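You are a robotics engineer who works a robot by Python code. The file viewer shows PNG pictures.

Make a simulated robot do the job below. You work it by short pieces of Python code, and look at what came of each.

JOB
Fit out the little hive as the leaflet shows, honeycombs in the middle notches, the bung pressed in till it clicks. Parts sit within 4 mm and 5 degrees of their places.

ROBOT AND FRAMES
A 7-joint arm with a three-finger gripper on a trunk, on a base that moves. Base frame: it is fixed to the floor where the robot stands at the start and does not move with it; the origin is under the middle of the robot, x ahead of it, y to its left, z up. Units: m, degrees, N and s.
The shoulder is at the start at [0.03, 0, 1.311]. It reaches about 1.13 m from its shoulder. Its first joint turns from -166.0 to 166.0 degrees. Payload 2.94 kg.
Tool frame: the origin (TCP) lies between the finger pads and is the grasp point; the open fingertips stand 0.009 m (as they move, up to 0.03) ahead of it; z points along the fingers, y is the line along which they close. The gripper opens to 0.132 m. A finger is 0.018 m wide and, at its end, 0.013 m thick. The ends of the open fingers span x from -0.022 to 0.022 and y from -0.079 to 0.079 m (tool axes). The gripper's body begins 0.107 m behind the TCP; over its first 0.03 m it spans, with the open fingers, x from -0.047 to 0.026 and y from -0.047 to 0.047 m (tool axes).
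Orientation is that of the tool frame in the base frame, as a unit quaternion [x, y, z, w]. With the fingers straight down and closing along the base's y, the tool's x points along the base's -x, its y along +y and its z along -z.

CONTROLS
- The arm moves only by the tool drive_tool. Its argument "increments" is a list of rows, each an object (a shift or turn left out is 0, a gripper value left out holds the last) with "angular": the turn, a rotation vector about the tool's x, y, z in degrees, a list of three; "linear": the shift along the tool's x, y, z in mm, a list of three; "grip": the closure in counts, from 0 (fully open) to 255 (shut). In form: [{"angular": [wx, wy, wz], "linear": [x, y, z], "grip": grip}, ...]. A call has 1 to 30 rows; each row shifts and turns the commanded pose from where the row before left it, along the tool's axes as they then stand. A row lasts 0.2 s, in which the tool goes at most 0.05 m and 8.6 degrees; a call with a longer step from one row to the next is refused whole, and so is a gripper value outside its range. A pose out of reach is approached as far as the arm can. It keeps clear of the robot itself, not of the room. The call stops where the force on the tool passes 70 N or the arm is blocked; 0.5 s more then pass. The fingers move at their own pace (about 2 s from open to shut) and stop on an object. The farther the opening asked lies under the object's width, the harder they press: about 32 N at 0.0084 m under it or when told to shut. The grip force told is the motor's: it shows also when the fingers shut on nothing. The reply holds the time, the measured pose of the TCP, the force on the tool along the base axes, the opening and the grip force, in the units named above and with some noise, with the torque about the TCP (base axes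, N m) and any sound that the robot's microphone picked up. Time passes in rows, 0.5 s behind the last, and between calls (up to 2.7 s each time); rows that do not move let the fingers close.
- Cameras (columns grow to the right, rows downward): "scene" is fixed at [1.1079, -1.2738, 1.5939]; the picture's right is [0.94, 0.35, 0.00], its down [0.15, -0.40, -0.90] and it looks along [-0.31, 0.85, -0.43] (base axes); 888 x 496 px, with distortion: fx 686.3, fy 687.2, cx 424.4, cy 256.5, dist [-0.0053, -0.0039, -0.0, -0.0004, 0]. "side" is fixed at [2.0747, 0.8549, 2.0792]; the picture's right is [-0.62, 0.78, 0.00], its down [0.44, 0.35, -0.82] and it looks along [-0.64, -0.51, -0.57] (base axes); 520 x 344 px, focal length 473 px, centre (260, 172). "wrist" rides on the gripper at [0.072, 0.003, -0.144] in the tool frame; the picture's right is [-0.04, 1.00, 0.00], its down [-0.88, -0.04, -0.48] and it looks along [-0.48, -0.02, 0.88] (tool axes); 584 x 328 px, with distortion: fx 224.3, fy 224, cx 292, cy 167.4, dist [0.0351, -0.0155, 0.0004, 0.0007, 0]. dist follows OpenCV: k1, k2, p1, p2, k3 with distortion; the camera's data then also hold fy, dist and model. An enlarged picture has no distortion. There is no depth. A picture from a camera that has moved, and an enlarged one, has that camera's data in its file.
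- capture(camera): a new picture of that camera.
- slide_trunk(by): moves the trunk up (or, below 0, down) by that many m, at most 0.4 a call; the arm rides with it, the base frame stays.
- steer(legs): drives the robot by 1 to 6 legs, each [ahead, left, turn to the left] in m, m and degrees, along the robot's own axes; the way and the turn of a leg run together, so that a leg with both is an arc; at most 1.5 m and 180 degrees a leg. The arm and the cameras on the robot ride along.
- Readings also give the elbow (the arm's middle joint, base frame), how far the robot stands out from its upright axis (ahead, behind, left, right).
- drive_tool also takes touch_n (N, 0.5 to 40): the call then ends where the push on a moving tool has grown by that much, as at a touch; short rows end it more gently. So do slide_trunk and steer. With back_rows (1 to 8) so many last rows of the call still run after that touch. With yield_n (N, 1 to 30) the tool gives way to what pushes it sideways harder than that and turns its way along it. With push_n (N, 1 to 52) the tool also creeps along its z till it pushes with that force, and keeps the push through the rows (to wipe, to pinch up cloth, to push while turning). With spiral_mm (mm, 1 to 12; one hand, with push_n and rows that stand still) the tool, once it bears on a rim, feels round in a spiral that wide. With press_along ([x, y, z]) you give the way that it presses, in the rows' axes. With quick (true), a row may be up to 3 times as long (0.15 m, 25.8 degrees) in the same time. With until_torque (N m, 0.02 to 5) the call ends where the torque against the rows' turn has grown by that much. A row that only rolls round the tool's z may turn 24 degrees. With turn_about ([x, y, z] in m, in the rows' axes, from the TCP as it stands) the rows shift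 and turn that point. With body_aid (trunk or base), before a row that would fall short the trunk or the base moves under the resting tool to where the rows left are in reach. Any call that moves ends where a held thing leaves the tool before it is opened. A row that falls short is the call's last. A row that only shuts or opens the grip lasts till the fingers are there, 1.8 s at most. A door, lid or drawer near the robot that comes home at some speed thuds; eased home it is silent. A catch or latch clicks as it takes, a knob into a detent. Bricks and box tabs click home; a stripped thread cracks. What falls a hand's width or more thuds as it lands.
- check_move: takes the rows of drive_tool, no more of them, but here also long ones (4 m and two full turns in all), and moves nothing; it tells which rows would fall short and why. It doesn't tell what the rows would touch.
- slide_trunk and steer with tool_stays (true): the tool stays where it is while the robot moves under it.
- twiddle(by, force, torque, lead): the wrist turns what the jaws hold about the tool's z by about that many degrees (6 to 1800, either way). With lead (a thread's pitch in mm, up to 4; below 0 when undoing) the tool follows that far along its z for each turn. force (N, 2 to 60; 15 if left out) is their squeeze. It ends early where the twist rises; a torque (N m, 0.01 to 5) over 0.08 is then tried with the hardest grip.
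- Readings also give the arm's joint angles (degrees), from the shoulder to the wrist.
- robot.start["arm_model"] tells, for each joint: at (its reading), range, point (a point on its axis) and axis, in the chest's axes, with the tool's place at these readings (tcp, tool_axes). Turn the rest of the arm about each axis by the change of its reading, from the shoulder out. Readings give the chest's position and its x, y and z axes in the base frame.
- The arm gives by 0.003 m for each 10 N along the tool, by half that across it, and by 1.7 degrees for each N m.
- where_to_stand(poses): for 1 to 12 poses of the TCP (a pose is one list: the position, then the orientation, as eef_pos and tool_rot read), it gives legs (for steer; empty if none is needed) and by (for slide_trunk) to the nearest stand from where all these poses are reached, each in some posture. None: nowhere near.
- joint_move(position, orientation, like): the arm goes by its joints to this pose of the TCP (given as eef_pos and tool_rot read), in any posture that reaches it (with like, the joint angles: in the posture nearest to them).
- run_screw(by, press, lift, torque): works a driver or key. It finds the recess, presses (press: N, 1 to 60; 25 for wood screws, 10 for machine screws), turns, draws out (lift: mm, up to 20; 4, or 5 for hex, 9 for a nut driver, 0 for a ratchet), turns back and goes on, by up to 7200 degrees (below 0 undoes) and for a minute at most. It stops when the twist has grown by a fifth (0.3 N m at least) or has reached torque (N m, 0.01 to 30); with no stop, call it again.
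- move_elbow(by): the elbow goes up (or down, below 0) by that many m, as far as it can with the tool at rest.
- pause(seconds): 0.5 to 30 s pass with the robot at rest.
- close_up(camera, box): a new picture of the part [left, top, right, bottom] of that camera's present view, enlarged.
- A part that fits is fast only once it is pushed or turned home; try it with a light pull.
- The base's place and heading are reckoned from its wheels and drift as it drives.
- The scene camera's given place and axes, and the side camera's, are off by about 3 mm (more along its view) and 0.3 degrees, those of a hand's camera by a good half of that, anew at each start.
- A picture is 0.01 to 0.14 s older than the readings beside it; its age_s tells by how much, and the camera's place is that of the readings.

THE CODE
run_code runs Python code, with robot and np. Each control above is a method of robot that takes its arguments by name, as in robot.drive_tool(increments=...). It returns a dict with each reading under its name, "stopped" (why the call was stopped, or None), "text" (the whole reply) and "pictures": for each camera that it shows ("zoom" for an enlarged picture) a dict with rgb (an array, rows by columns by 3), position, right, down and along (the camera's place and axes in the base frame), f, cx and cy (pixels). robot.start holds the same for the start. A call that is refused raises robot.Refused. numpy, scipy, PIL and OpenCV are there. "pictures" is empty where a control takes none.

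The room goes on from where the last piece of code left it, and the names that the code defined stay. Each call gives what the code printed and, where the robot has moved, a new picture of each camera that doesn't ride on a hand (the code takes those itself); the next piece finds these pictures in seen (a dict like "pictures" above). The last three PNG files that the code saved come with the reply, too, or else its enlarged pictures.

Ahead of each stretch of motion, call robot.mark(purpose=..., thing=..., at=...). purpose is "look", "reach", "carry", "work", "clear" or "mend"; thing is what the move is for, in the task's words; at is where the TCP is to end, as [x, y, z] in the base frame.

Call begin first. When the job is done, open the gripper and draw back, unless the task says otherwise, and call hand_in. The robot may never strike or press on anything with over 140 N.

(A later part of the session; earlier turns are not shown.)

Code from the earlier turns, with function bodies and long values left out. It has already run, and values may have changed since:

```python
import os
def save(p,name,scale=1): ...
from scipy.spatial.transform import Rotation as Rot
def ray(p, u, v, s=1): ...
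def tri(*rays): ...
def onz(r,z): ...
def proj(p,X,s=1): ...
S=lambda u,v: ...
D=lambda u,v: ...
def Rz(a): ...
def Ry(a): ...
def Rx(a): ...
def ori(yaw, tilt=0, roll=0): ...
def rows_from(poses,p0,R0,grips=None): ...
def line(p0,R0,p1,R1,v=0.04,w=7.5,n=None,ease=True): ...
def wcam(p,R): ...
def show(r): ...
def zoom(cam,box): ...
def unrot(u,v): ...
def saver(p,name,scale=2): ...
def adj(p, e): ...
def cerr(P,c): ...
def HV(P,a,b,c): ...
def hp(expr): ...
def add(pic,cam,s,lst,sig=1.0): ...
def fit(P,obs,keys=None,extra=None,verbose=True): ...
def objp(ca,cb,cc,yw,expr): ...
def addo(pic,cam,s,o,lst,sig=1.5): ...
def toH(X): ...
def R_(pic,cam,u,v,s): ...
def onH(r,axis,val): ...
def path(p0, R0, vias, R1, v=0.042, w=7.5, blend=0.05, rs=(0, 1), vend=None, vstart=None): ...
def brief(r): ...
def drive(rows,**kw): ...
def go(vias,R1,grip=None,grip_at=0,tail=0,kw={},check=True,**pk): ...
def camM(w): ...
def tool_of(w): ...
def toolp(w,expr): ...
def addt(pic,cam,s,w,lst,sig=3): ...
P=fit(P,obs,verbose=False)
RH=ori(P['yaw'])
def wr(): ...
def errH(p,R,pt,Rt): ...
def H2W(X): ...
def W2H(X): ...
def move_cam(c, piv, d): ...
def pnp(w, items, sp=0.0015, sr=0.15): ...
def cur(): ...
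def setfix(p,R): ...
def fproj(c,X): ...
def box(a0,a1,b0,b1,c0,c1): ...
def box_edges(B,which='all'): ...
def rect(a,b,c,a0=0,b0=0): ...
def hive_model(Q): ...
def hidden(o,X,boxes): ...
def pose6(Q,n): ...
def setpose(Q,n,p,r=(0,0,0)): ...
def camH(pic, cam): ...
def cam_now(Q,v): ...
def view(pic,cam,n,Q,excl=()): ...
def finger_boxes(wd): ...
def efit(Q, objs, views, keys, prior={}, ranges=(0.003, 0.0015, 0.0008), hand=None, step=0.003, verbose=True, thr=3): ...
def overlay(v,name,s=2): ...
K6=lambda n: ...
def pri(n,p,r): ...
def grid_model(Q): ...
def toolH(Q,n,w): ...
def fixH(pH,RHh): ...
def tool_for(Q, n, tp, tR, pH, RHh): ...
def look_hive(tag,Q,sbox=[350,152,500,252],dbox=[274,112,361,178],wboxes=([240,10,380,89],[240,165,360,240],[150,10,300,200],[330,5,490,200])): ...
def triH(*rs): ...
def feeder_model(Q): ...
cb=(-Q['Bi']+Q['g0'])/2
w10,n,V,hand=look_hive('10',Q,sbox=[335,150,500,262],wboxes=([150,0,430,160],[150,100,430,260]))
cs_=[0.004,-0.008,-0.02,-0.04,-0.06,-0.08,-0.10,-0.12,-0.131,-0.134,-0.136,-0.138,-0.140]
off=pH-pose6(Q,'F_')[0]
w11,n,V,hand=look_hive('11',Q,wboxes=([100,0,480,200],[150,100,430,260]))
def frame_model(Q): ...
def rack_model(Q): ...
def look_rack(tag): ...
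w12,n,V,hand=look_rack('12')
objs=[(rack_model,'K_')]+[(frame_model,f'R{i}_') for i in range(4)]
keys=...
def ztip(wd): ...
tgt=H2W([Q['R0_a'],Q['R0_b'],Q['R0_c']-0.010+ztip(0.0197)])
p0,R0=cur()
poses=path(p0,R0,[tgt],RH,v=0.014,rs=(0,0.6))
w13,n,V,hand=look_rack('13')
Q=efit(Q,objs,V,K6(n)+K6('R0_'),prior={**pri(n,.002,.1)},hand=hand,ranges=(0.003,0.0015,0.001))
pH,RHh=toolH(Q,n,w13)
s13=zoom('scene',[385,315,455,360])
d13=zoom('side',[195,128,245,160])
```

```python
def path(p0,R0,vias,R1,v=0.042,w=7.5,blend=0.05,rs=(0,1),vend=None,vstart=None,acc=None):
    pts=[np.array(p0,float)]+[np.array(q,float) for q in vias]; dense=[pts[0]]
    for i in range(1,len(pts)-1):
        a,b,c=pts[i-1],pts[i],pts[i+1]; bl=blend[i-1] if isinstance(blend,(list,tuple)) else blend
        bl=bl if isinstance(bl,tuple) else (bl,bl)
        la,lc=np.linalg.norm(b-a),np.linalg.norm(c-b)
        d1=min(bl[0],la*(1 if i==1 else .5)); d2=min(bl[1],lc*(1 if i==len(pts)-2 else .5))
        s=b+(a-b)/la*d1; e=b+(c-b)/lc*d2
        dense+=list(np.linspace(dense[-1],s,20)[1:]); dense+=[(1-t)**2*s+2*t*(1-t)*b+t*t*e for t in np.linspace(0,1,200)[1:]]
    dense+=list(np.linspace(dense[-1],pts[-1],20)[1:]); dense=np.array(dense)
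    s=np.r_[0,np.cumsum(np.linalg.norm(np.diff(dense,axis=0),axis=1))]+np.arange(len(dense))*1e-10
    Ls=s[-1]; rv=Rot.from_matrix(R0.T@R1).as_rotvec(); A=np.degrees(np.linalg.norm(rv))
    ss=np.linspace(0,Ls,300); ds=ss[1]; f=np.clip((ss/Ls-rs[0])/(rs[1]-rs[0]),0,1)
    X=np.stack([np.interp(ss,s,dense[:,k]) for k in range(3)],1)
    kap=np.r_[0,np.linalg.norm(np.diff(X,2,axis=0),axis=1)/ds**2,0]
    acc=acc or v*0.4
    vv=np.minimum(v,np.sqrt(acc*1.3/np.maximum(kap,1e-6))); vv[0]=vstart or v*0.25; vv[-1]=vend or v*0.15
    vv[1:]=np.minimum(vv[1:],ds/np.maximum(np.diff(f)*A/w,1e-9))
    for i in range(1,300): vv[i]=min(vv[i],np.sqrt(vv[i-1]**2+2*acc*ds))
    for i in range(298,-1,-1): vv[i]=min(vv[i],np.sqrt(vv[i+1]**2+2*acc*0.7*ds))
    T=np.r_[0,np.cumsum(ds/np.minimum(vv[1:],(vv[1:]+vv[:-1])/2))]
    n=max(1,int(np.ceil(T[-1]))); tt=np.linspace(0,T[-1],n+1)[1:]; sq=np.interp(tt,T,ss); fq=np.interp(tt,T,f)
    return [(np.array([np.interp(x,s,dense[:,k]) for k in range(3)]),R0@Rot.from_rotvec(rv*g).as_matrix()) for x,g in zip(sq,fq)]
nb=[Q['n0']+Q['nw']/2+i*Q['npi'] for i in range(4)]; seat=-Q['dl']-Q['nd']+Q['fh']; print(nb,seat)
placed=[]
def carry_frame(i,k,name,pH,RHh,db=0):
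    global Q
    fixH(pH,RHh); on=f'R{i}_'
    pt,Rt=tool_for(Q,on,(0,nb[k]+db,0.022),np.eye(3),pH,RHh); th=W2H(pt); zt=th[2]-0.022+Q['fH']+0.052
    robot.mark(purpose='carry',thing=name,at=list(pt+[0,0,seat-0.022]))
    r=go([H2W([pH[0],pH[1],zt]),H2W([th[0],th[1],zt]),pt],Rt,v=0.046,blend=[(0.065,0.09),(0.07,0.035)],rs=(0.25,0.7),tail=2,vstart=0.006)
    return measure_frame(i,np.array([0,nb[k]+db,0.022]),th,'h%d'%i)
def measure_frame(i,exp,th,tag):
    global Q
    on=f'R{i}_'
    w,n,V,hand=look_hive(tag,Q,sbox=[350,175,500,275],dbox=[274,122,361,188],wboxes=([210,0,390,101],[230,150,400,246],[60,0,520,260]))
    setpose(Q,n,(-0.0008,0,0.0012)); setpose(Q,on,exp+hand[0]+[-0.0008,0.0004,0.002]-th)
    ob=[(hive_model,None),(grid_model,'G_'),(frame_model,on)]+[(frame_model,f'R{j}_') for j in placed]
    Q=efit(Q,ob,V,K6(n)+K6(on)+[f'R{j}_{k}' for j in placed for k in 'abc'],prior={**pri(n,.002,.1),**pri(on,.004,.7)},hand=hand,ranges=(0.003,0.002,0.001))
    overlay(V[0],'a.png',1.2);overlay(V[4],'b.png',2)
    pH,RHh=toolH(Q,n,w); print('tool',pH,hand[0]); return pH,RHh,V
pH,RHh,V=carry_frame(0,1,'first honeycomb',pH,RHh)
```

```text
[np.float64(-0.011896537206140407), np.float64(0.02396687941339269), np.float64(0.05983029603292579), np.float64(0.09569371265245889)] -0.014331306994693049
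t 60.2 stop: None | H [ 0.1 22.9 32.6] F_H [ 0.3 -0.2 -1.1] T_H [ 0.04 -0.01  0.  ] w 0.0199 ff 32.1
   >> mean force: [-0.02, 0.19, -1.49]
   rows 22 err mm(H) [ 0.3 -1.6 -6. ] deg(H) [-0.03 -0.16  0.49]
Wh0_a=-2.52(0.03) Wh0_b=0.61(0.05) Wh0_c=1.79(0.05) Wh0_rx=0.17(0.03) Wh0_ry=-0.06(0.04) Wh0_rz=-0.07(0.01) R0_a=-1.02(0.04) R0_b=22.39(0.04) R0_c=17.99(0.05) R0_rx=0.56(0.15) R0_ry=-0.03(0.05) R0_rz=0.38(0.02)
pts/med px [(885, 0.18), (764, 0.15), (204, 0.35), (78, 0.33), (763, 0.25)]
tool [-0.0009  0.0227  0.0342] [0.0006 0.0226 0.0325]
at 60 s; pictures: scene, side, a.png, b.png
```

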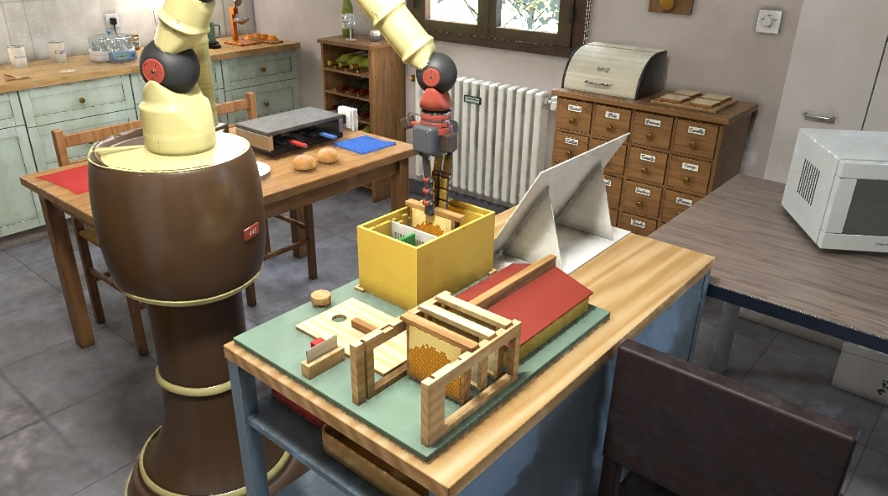

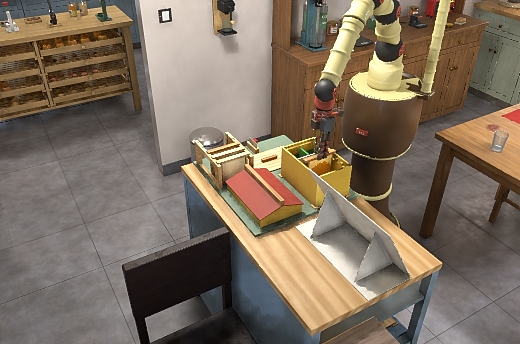

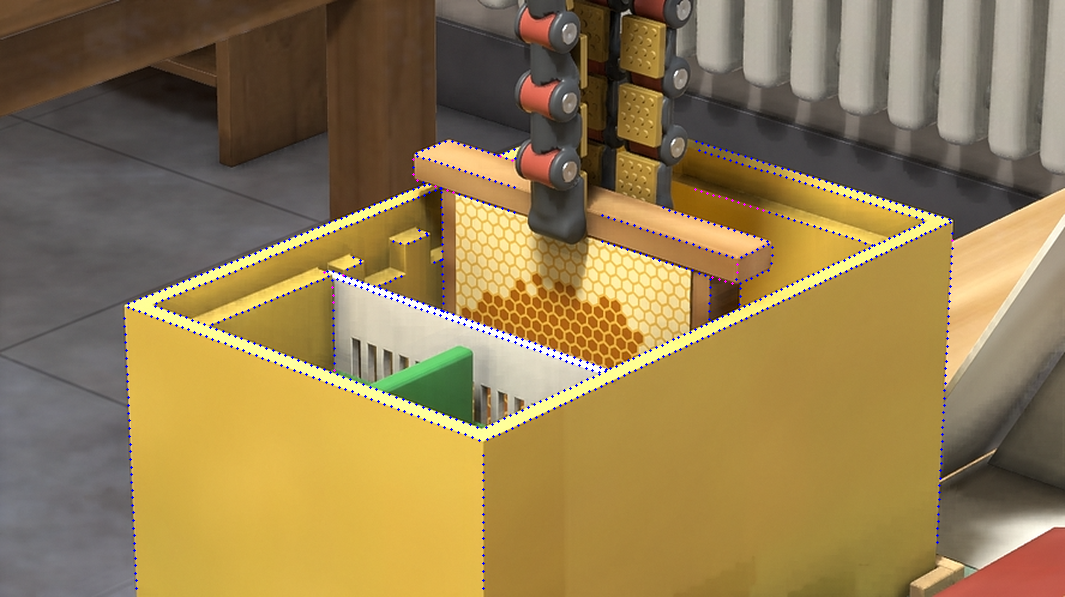

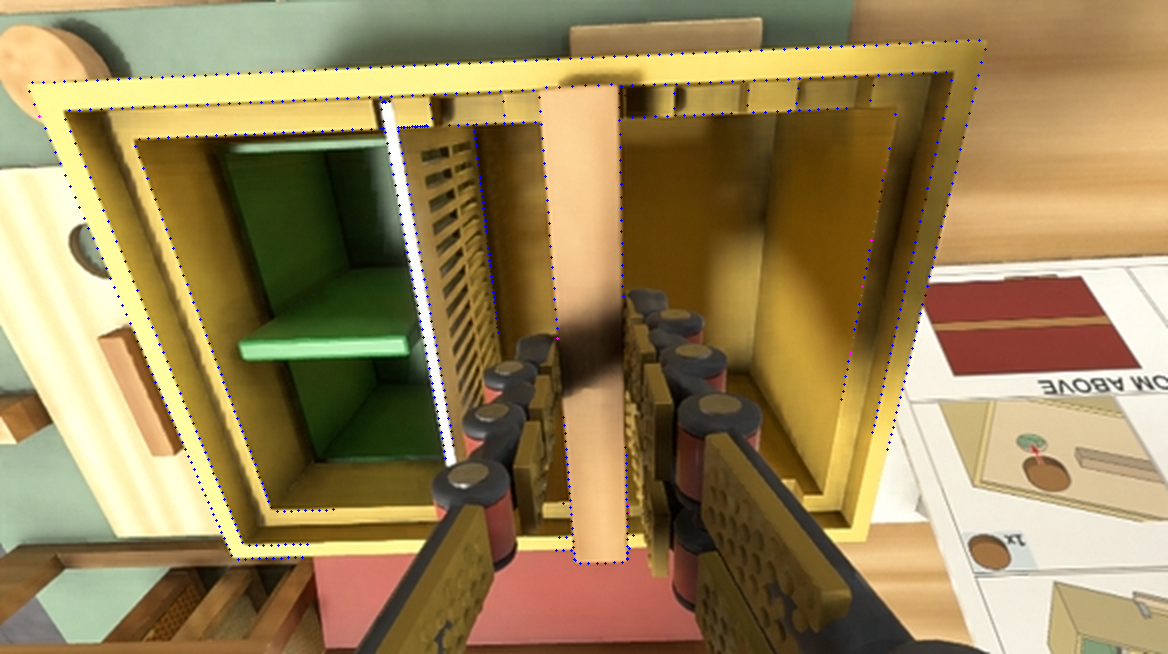

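```python
def seat_frame(i,k,pH,RHh,end,db=0,tn=4):
    on=f'R{i}_'; fixH(pH,RHh); p0,R0=cur(); op,oR=pose6(Q,on)
    # keep the roll that the pads give (fit of it is weak), level the rest
    e=Rot.from_matrix(oR).as_euler('xyz',degrees=True); tR=Rx(0.5*e[0])
    cs_=[0.0135,0.0105,0.007,0.003,-0.001]; cs_=[c for c in cs_ if c<op[2]-0.001 and c>end+0.001]+list(np.arange(-0.004,end+0.0009,-0.0025))+[end]
    poses=[tool_for(Q,on,(0,nb[k]+db,c),tR,pH,RHh) for c in cs_]
    r=drive(rows_from(poses,p0,R0),touch_n=tn)
    return measure_frame(i,np.array([0,nb[k]+db,end]),W2H(poses[-1][0]),'s%d'%i)
pH,RHh,V=seat_frame(0,1,pH,RHh,seat-0.001)
```

```text
t 62.6 stop: stopped in row 9: the force on the tool changed by as much as was asked; the commanded pose now lies on the row's line, as far along as the tool got | H [-0.1 24.9  6.6] F_H [-0.3  2.9 -2.1] T_H [0.06 0.01 0.09] w 0.0199 ff 31.9
   >> stopped in row 9: the force on the tool changed by as much as was asked; the commanded pose now lies on the row's line, as far along as the tool got
Ws0_a=-0.42(0.02) Ws0_b=-0.54(0.04) Ws0_c=0.76(0.03) Ws0_rx=0.21(0.03) Ws0_ry=-0.11(0.03) Ws0_rz=-0.06(0.02) R0_a=-0.48(0.09) R0_b=23.21(0.04) R0_c=-8.44(0.04) R0_rx=0.64(0.18) R0_ry=-0.25(0.05) R0_rz=0.04(0.04)
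pts/med px [(873, 0.17), (723, 0.14), (158, 0.48), (80, 0.24), (757, 0.3)]
tool [-0.0005  0.0236  0.0078] [-0.0001  0.0246  0.0068]
at 63 s; pictures: scene, side, a.png, b.png
```

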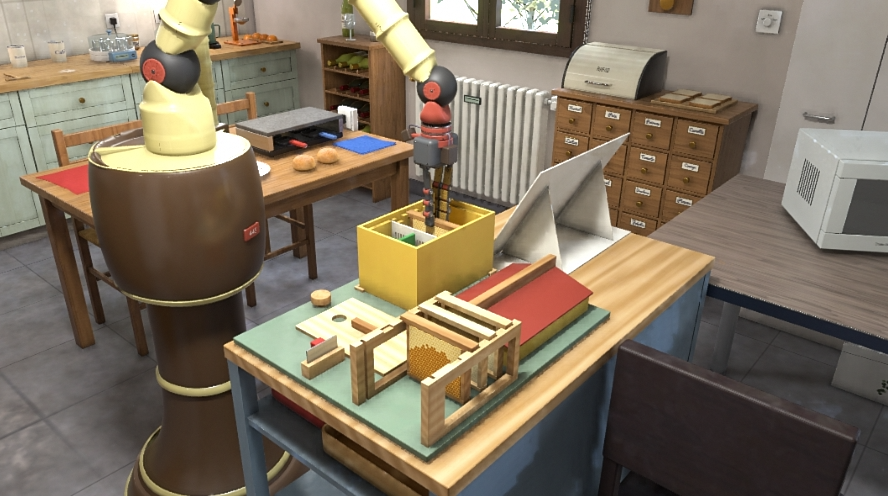

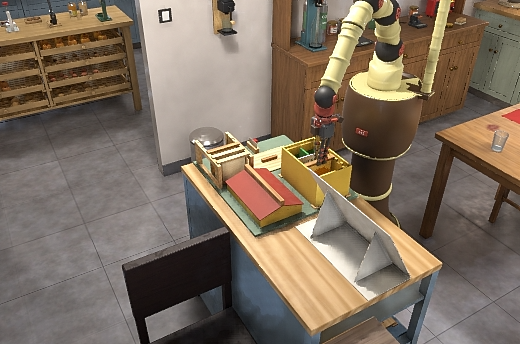

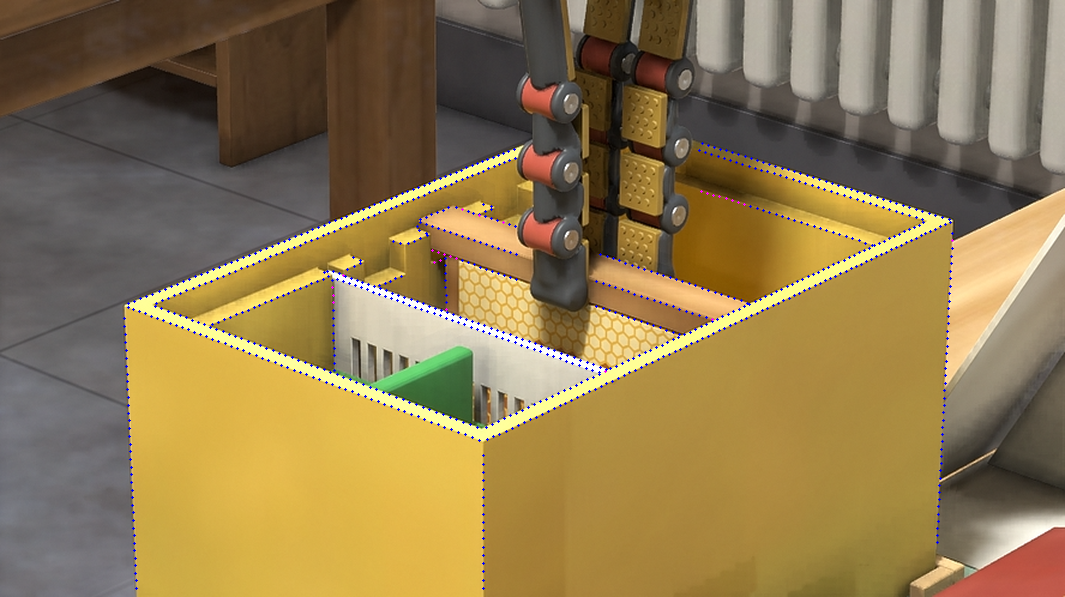

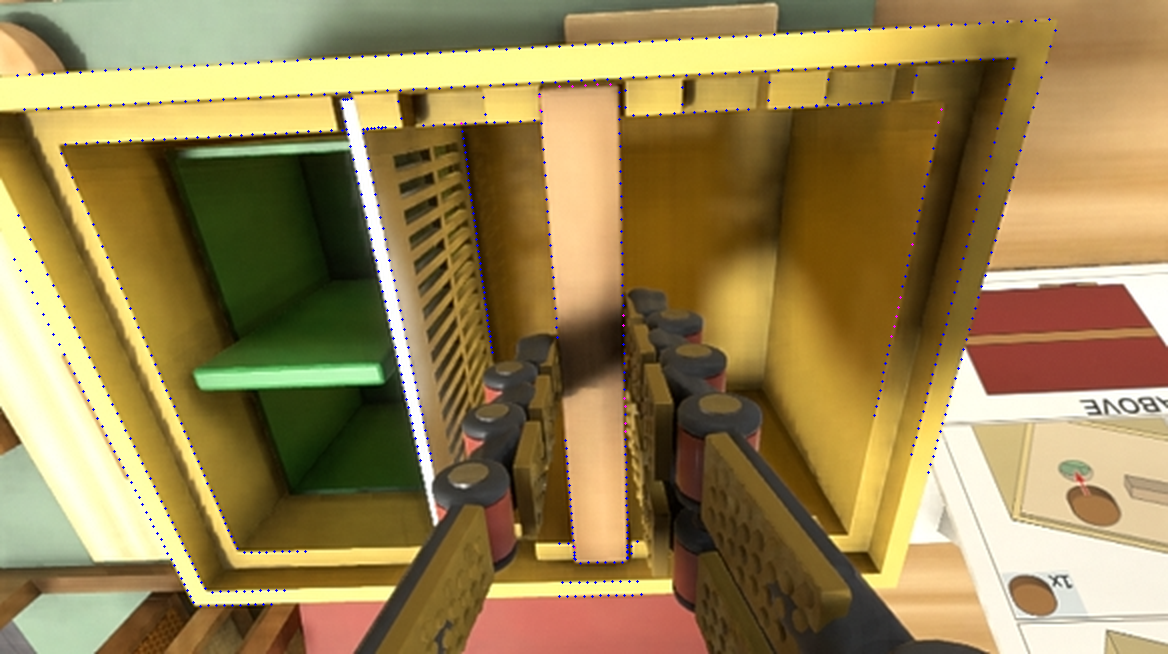

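```python
fixH(pH,RHh); p0,R0=cur()
poses=[(H2W(pH+np.array([0.0003,0.001,-d])),R0) for d in (0.001,0.003,0.005,0.0065,0.008)]
r=drive(rows_from(poses,p0,R0),touch_n=5)
pH,RHh,V=measure_frame(0,np.array([0,nb[1],seat]),pH+[0.0003,0.001,-0.006],'s0')
```

```text
t 64.4 stop: stopped in row 5: the force on the tool changed by as much as was asked; the commanded pose now lies on the row's line, as far along as the tool got | H [ 1.  24.5  1. ] F_H [ 0.4 -0.4  0.2] T_H [-0.03  0.05  0.01] w 0.0199 ff 31.6
   >> stopped in row 5: the force on the tool changed by as much as was asked; the commanded pose now lies on the row's line, as far along as the tool got
Ws0_a=0.04(0.02) Ws0_b=0.04(0.04) Ws0_c=-0.11(0.03) Ws0_rx=0.14(0.02) Ws0_ry=-0.22(0.03) Ws0_rz=-0.13(0.01) R0_a=0.92(0.06) R0_b=23.48(0.04) R0_c=-13.28(0.04) R0_rx=0.37(0.20) R0_ry=-0.01(0.05) R0_rz=-0.02(0.03)
pts/med px [(862, 0.17), (712, 0.14), (174, 0.49), (85, 0.33), (767, 0.3)]
tool [0.0008 0.024  0.003 ] [0.0009 0.0243 0.0017]
at 64 s; pictures: scene, side, a.png, b.png
```

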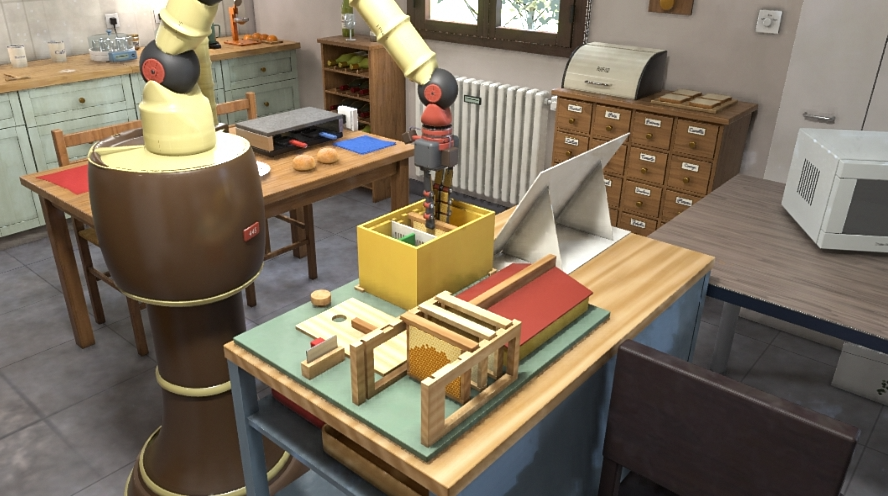

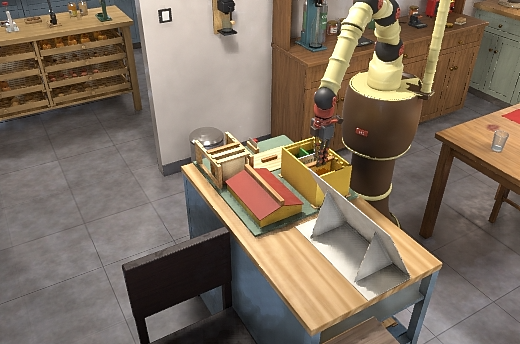

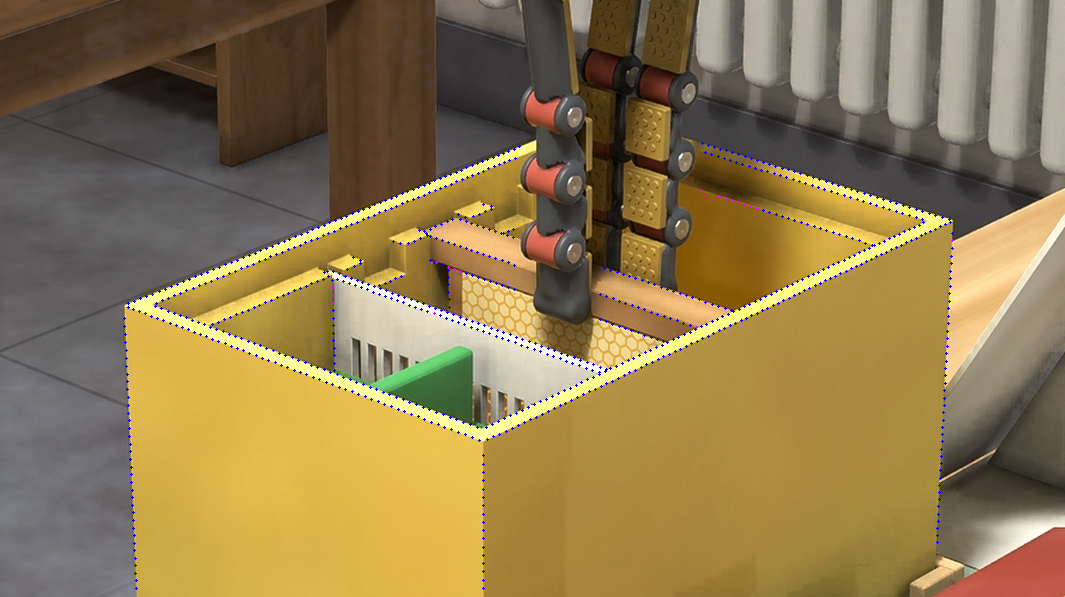

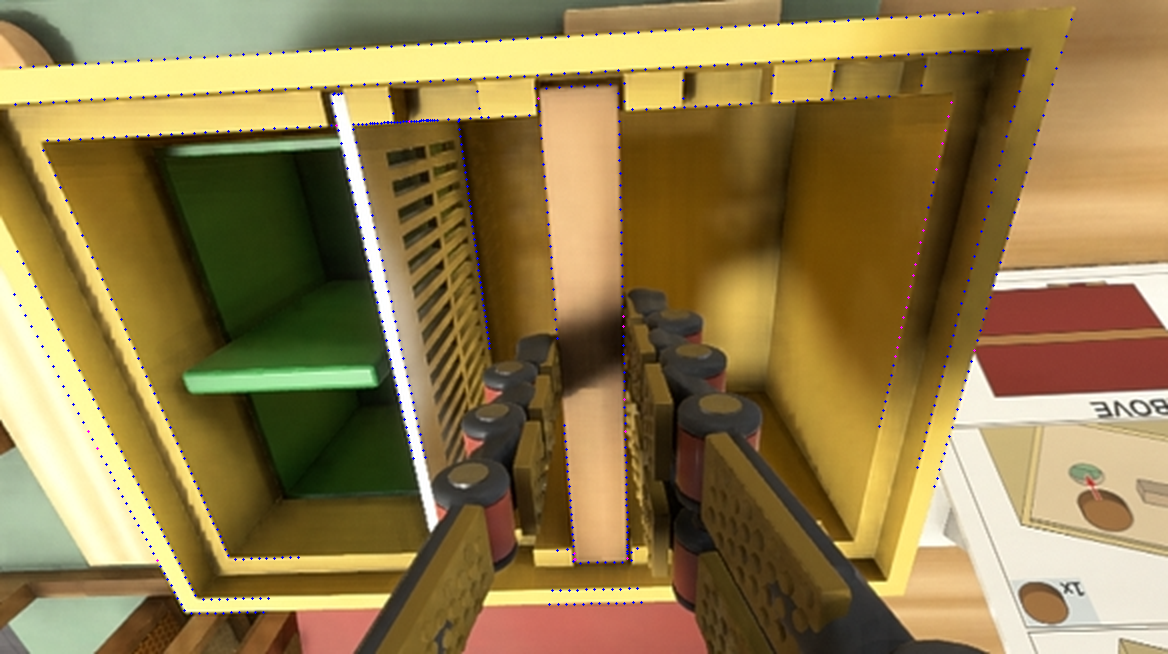

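```python
placed=[0]
def to_rack(i,name,prevname,pH,RHh,openg=197,depth=0.009):
    global Q
    robot.mark(purpose='clear',thing=prevname,at=list(H2W([pH[0],pH[1],0.06])))
    r=drive([{'grip':openg}]); fixH(pH,RHh)
    a,b=Q[f'R{i}_a'],Q[f'R{i}_b']; gz=Q[f'R{i}_c']-depth+0.028
    robot.mark(purpose='reach',thing=name,at=list(H2W([a,b,gz])))
    r=go([H2W([pH[0],pH[1],0.08]),H2W([a,b,0.08]),H2W([a,b,0.02])],RH,grip=197 if openg!=197 else None,grip_at=6,blend=[(0.04,0.07),(0.09,0.05)],rs=(0.13,0.9),tail=2,vstart=0.006)
    w,n,V,hand=look_rack('r%d'%i)
    ob=[(rack_model,'K_')]+[(frame_model,f'R{j}_') for j in range(i,4)]
    Q=efit(Q,ob,V,K6(n)+[f'R{j}_{k}' for j in range(i,4) for k in ('a','b','rz')],prior={**pri(n,.002,.1)},hand=hand,ranges=(0.003,0.0015,0.001))
    pH,RHh=toolH(Q,n,w); print(pH,hand[0]); overlay(V[4],'b.png',1.5)
    return pH,RHh,V
def grip_frame(i,name,pH,RHh,depth=0.009):
    global Q
    fixH(pH,RHh); tgt=H2W([Q[f'R{i}_a'],Q[f'R{i}_b'],Q[f'R{i}_c']-depth+0.028])
    p0,R0=cur(); poses=path(p0,R0,[tgt],ori(P['yaw']+Q[f'R{i}_rz']),v=0.014,rs=(0,0.6))
    r=drive(rows_from(poses,p0,R0)+[{},{'grip':255},{}])
    w,n,V,hand=look_rack('g%d'%i)
    ob=[(rack_model,'K_')]+[(frame_model,f'R{j}_') for j in range(i,4)]
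    Q=efit(Q,ob,V,K6(n)+K6(f'R{i}_'),prior={**pri(n,.002,.1)},hand=hand,ranges=(0.003,0.0015,0.001))
    pH,RHh=toolH(Q,n,w); print(pH,hand[0],'depth',Q[f'R{i}_c']-(pH[2]-0.028))
    assert 0.017<r['grip_width']<0.022
    return pH,RHh,V
pH,RHh,V=to_rack(1,'second honeycomb','first honeycomb',pH,RHh)
```

```text
t 65.3 stop: None | H [ 0.5 24.1  1.4] F_H [ 0.  -0.9  0.4] T_H [-0.   -0.02  0.01] w 0.0305 ff 0.1
   >> mean force: [0.07, -0.38, 0.04]
t 69.0 stop: None | H [ 281.1 -293.6   17.3] F_H [ 0.1  0.4 -1.4] T_H [ 0.02 -0.    0.01] w 0.0305 ff 0.0
   >> mean force: [0.22, 0.35, -0.09]
   rows 18 err mm(H) [ 2.2 -1.1 -2.1] deg(H) [-0.13  0.08 -0.03]
Wr1_a=-1.41(0.04) Wr1_b=1.16(0.07) Wr1_c=0.76(0.07) Wr1_rx=-0.07(0.05) Wr1_ry=0.19(0.03) Wr1_rz=-0.16(0.02) R1_a=279.09(0.06) R1_b=-292.60(0.05) R1_rz=-0.04(0.03) R2_a=279.21(0.04) R2_b=-246.85(0.04) R2_rz=-0.03(0.04) R3_a=279.03(0.05) R3_b=-201.09(0.05) R3_rz=-0.05(0.06)
pts/med px [(890, 0.24), (950, 0.24), (230, 0.29), (66, 0.27), (560, 0.31)]
[ 0.2804 -0.2931  0.0199] [ 0.2813 -0.2938  0.0179]
at 69 s; pictures: scene, side, b.png
```

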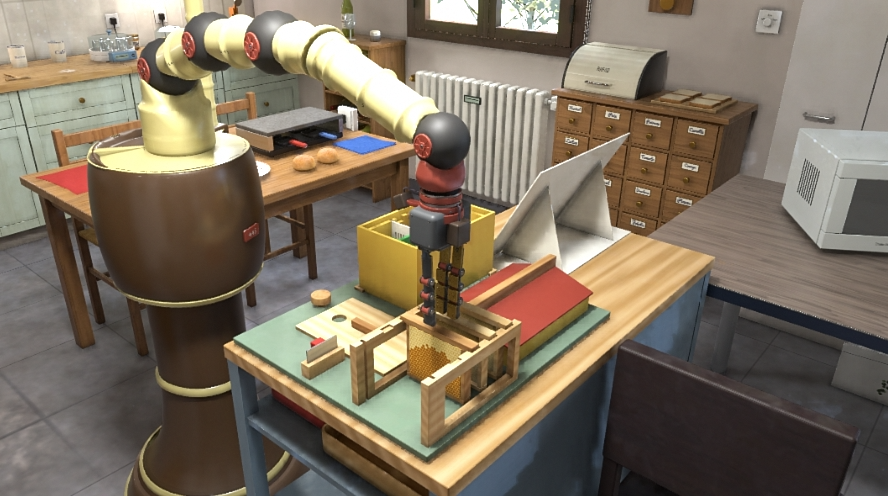

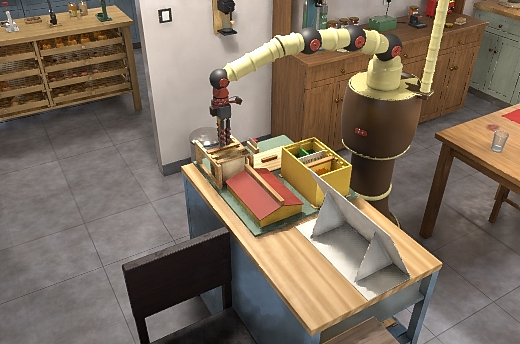

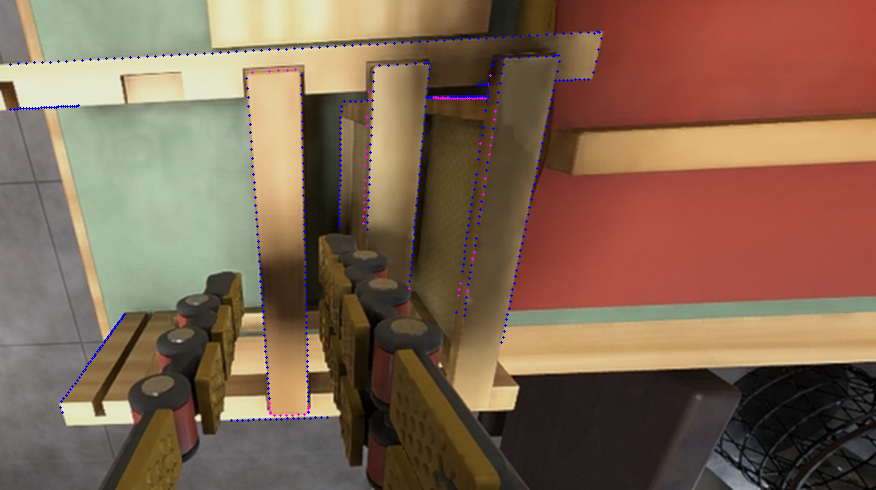

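```python
pH,RHh,V=grip_frame(1,'second honeycomb',pH,RHh,depth=0.009)
pH,RHh,V=carry_frame(1,2,'second honeycomb',pH,RHh,db=0.0003)
os.remove('a.png')
```

```text
t 71.5 stop: None | H [ 279.8 -294.2  -10.7] F_H [-0.7 -0.8  0.3] T_H [-0.02  0.08 -0.03] w 0.0197 ff 32.3
   >> mean force: [-0.02, -0.15, -0.03]
Wg1_a=-2.09(0.03) Wg1_b=0.75(0.05) Wg1_c=0.69(0.08) Wg1_rx=-0.05(0.05) Wg1_ry=0.11(0.03) Wg1_rz=-0.09(0.02) R1_a=278.91(0.08) R1_b=-292.56(0.04) R1_c=-27.01(0.05) R1_rx=0.03(0.05) R1_ry=-0.06(0.04) R1_rz=0.16(0.03)
pts/med px [(860, 0.19), (931, 0.2), (152, 0.33), (55, 0.25), (457, 0.29)]
[ 0.2783 -0.2925 -0.0082] [ 0.28   -0.2938 -0.0101] depth 0.009206492078940025
t 76.0 stop: None | H [ 0.5 59.9 37.1] F_H [ 0.6  0.1 -0.7] T_H [0.02 0.02 0.02] w 0.0197 ff 32.2
   >> mean force: [-0.31, -0.03, -1.71]
   rows 22 err mm(H) [ 0.9  0.2 -3.4] deg(H) [-0.23 -0.23 -0.24]
Wh1_a=-0.48(0.03) Wh1_b=-0.40(0.05) Wh1_c=-0.15(0.05) Wh1_rx=0.23(0.02) Wh1_ry=-0.20(0.04) Wh1_rz=-0.11(0.01) R1_a=0.77(0.05) R1_b=60.71(0.04) R1_c=19.31(0.04) R1_rx=0.71(0.19) R1_ry=-0.00(0.04) R1_rz=-0.24(0.03) R0_a=0.31(0.05) R0_b=23.62(0.05) R0_c=-13.41(0.05)
pts/med px [(1006, 0.22), (786, 0.17), (272, 0.4), (68, 0.18), (896, 0.32)]
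tool [-0.0003  0.0608  0.0377] [0.0004 0.0604 0.0374]
at 76 s; pictures: scene, side, b.png
```

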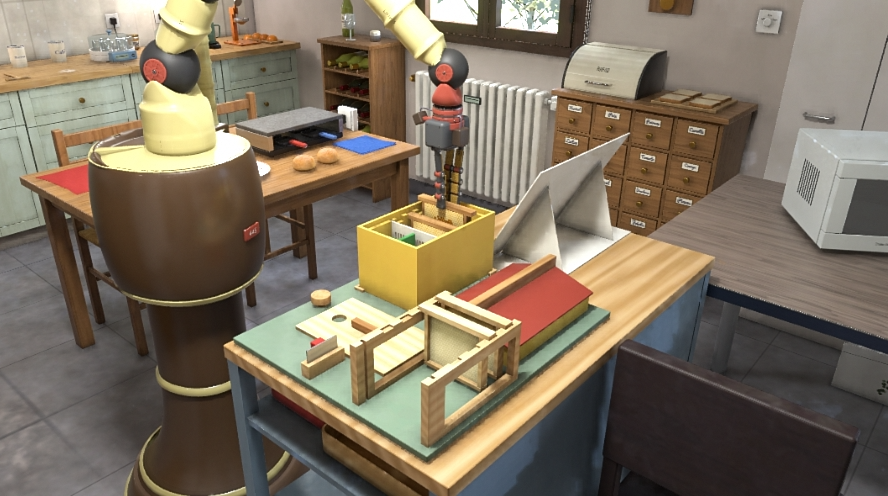

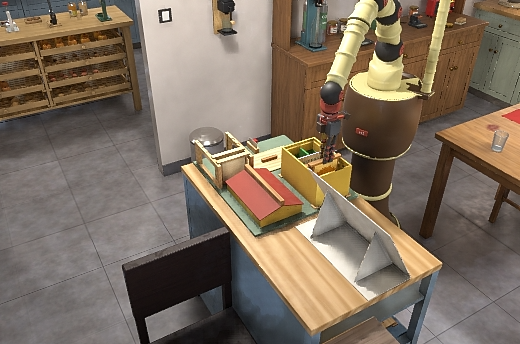

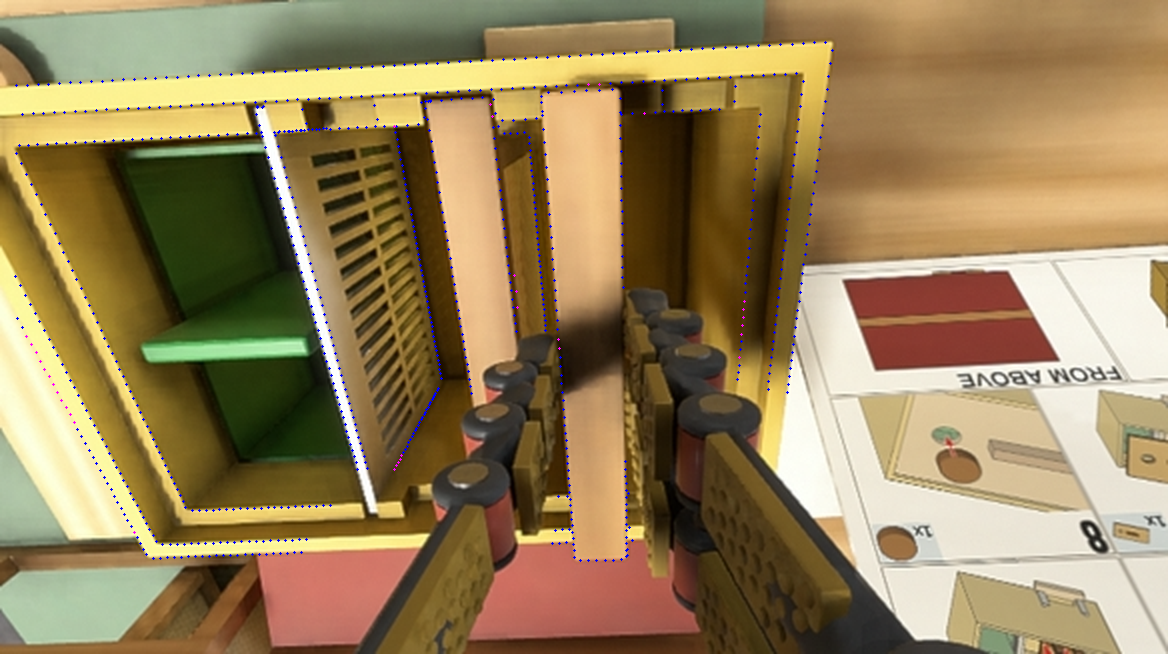

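```python
seat=-0.0134
def seat_frame(i,k,pH,RHh,end,db=0,tn=6):
    on=f'R{i}_'; fixH(pH,RHh); p0,R0=cur(); op,oR=pose6(Q,on)
    e=Rot.from_matrix(oR).as_euler('xyz',degrees=True); tR=Rx(e[0])
    cs_=[0.0145,0.0115,0.008,0.004,0.0]; cs_=[c for c in cs_ if c<op[2]-0.001 and c>end+0.001]+list(np.arange(-0.003,end+0.0009,-0.0025))+[end]
    poses=[tool_for(Q,on,(0,nb[k]+db,c),tR,pH,RHh) for c in cs_]
    r=drive(rows_from(poses,p0,R0),touch_n=tn)
    out=measure_frame(i,np.array([0,nb[k]+db,end]),W2H(poses[-1][0]),'s%d'%i); os.remove('a.png'); return out
pH,RHh,V=seat_frame(1,2,pH,RHh,seat-0.001,db=0.0001)
```

```text
t 78.4 stop: None | H [-1.3 60.5  4.3] F_H [-0.6  0.1 -1.6] T_H [ 0.    0.02 -0.01] w 0.0197 ff 31.2
Ws1_a=0.16(0.02) Ws1_b=0.56(0.04) Ws1_c=3.17(0.05) Ws1_rx=0.26(0.02) Ws1_ry=-0.20(0.04) Ws1_rz=0.05(0.02) R1_a=-0.06(0.06) R1_b=60.15(0.04) R1_c=-11.85(0.04) R1_rx=0.77(0.23) R1_ry=-0.02(0.05) R1_rz=0.37(0.03) R0_a=0.26(0.04) R0_b=23.69(0.04) R0_c=-13.42(0.05)
pts/med px [(983, 0.2), (738, 0.15), (211, 0.52), (72, 0.15), (749, 0.28)]
tool [-0.001   0.0604  0.0065] [-0.0012  0.0603  0.004 ]
at 78 s; pictures: scene, side, b.png
```

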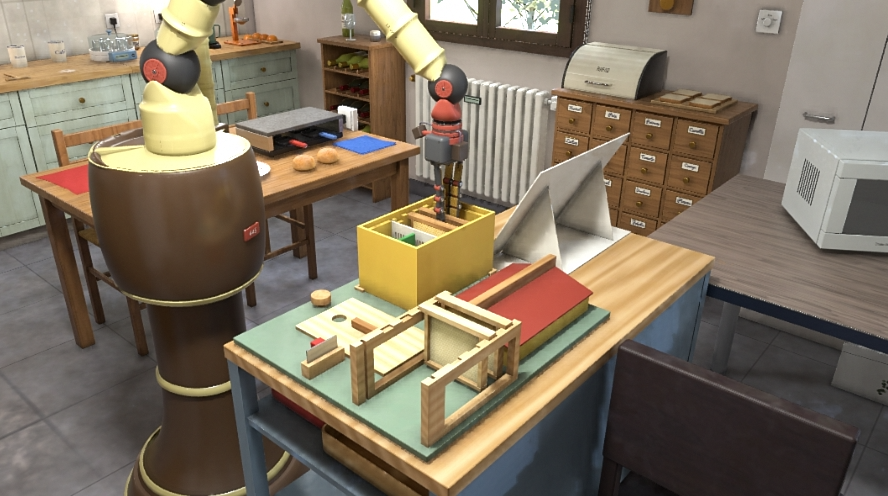

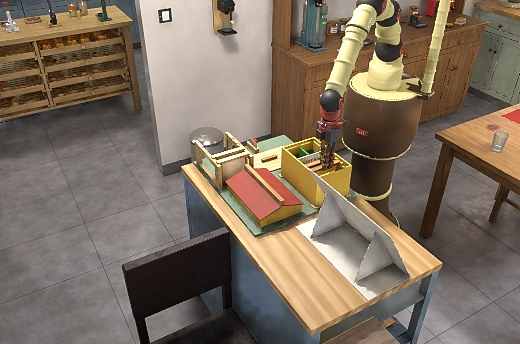

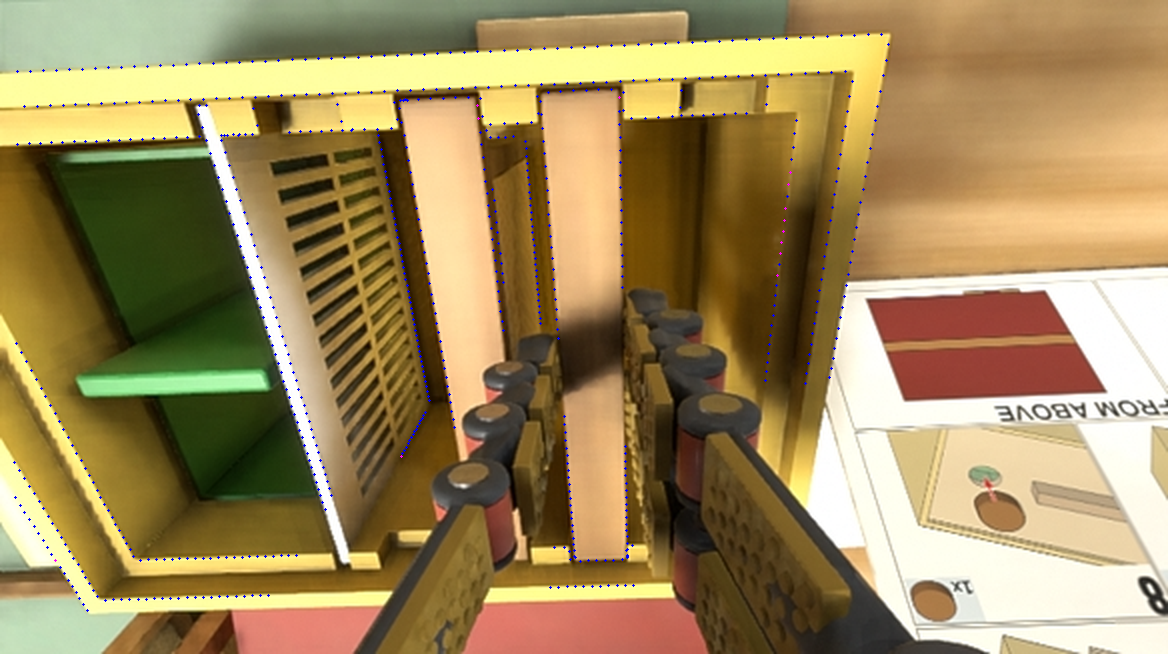

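```python
r=drive([{'linear':[0,0,1.0]},{'linear':[0,0,0.7]}],touch_n=5)
placed=[0,1]; pH=pH+[0,0,-0.0015]
pH,RHh,V=to_rack(2,'first pale frame','second honeycomb',pH,RHh,openg=210,depth=0.0065)
```

```text
t 79.5 stop: stopped in row 2: the force on the tool changed by as much as was asked; the commanded pose now lies on the row's line, as far along as the tool got | H [-1.  60.2  4.2] F_H [-0.3 -0.3 -0.4] T_H [-0.   -0.02  0.02] w 0.0197 ff 31.6
   >> stopped in row 2: the force on the tool changed by as much as was asked; the commanded pose now lies on the row's line, as far along as the tool got
t 80.5 stop: None | H [-0.4 60.7  2.7] F_H [-0.4 -0.7  1. ] T_H [-0.04 -0.01  0.01] w 0.0236 ff 0.1
   >> mean force: [-0.16, -0.33, -0.08]
t 83.9 stop: None | H [ 281.8 -249.8   18.5] F_H [ 0.8  0.1 -0.1] T_H [-0.02  0.01  0.03] w 0.0296 ff 0.1
   >> mean force: [0.28, -0.02, -0.09]
   rows 17 err mm(H) [ 2.2 -2.8 -1. ] deg(H) [ 0.05  0.47 -0.06]
Wr2_a=-1.32(0.06) Wr2_b=1.06(0.06) Wr2_c=0.60(0.09) Wr2_rx=-0.18(0.04) Wr2_ry=0.07(0.05) Wr2_rz=0.02(0.02) R2_a=279.12(0.05) R2_b=-246.84(0.04) R2_rz=0.03(0.03) R3_a=279.18(0.05) R3_b=-201.14(0.05) R3_rz=0.05(0.05)
pts/med px [(753, 0.21), (753, 0.19), (168, 0.26), (66, 0.31), (355, 0.26)]
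[ 0.2794 -0.2483  0.0205] [ 0.2814 -0.2496  0.019 ]
at 84 s; pictures: scene, side, b.png
```

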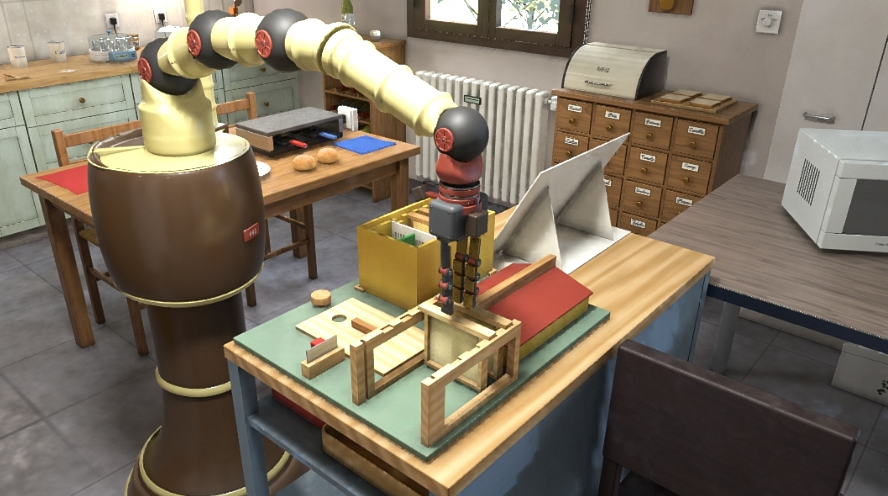

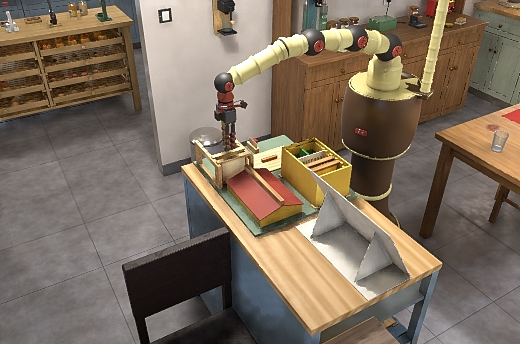

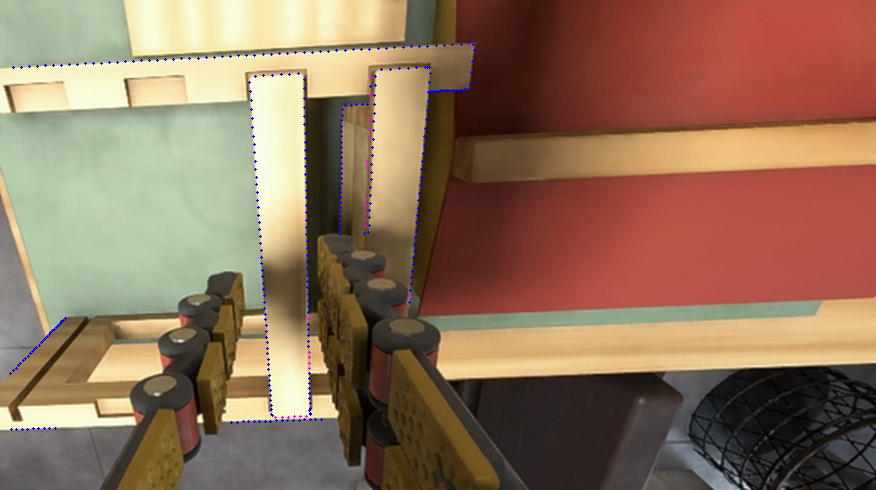

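```python
pH,RHh,V=grip_frame(2,'first pale frame',pH,RHh,depth=0.0065)
pH,RHh,V=carry_frame(2,0,'first pale frame',pH,RHh,db=0.0005)
```

```text
t 86.1 stop: None | H [ 279.7 -247.9   -7.6] F_H [-0.4  0.3 -0.8] T_H [-0.04  0.02  0.01] w 0.0203 ff 32.4
   >> mean force: [0.03, 0.21, 0.19]
Wg2_a=-0.78(0.04) Wg2_b=0.82(0.05) Wg2_c=1.55(0.08) Wg2_rx=-0.23(0.04) Wg2_ry=0.06(0.05) Wg2_rz=-0.13(0.02) R2_a=279.15(0.05) R2_b=-247.35(0.04) R2_c=-26.79(0.05) R2_rx=-0.07(0.06) R2_ry=0.03(0.04) R2_rz=-0.07(0.03)
pts/med px [(723, 0.2), (719, 0.2), (138, 0.25), (60, 0.3), (294, 0.27)]
[ 0.2789 -0.2471 -0.0051] [ 0.2797 -0.2479 -0.0073] depth 0.006333023916162132
t 90.2 stop: None | H [  0.  -10.2  39.3] F_H [ 0.3 -0.1  0.3] T_H [ 0.01 -0.02 -0.01] w 0.0203 ff 31.7
   >> mean force: [0.43, -0.36, -0.91]
   rows 20 err mm(H) [-0.3  1.6 -4.3] deg(H) [ 0.15 -0.34  0.04]
Wh2_a=0.15(0.03) Wh2_b=-1.75(0.05) Wh2_c=0.74(0.04) Wh2_rx=0.02(0.02) Wh2_ry=-0.02(0.04) Wh2_rz=-0.13(0.01) R2_a=-1.04(0.04) R2_b=-10.56(0.04) R2_c=18.68(0.04) R2_rx=0.49(0.20) R2_ry=-0.21(0.04) R2_rz=-0.09(0.03) R0_a=-2.27(0.23) R0_b=23.79(0.05) R0_c=-13.31(0.07) R1_a=-0.80(0.11) R1_b=60.20(0.05) R1_c=-13.25(0.05)
pts/med px [(921, 0.17), (992, 0.18), (294, 0.44), (69, 0.37), (920, 0.25)]
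tool [-0.0014 -0.0103  0.0401] [-0.0005 -0.0096  0.0393]
at 90 s; pictures: scene, side, a.png, b.png
```

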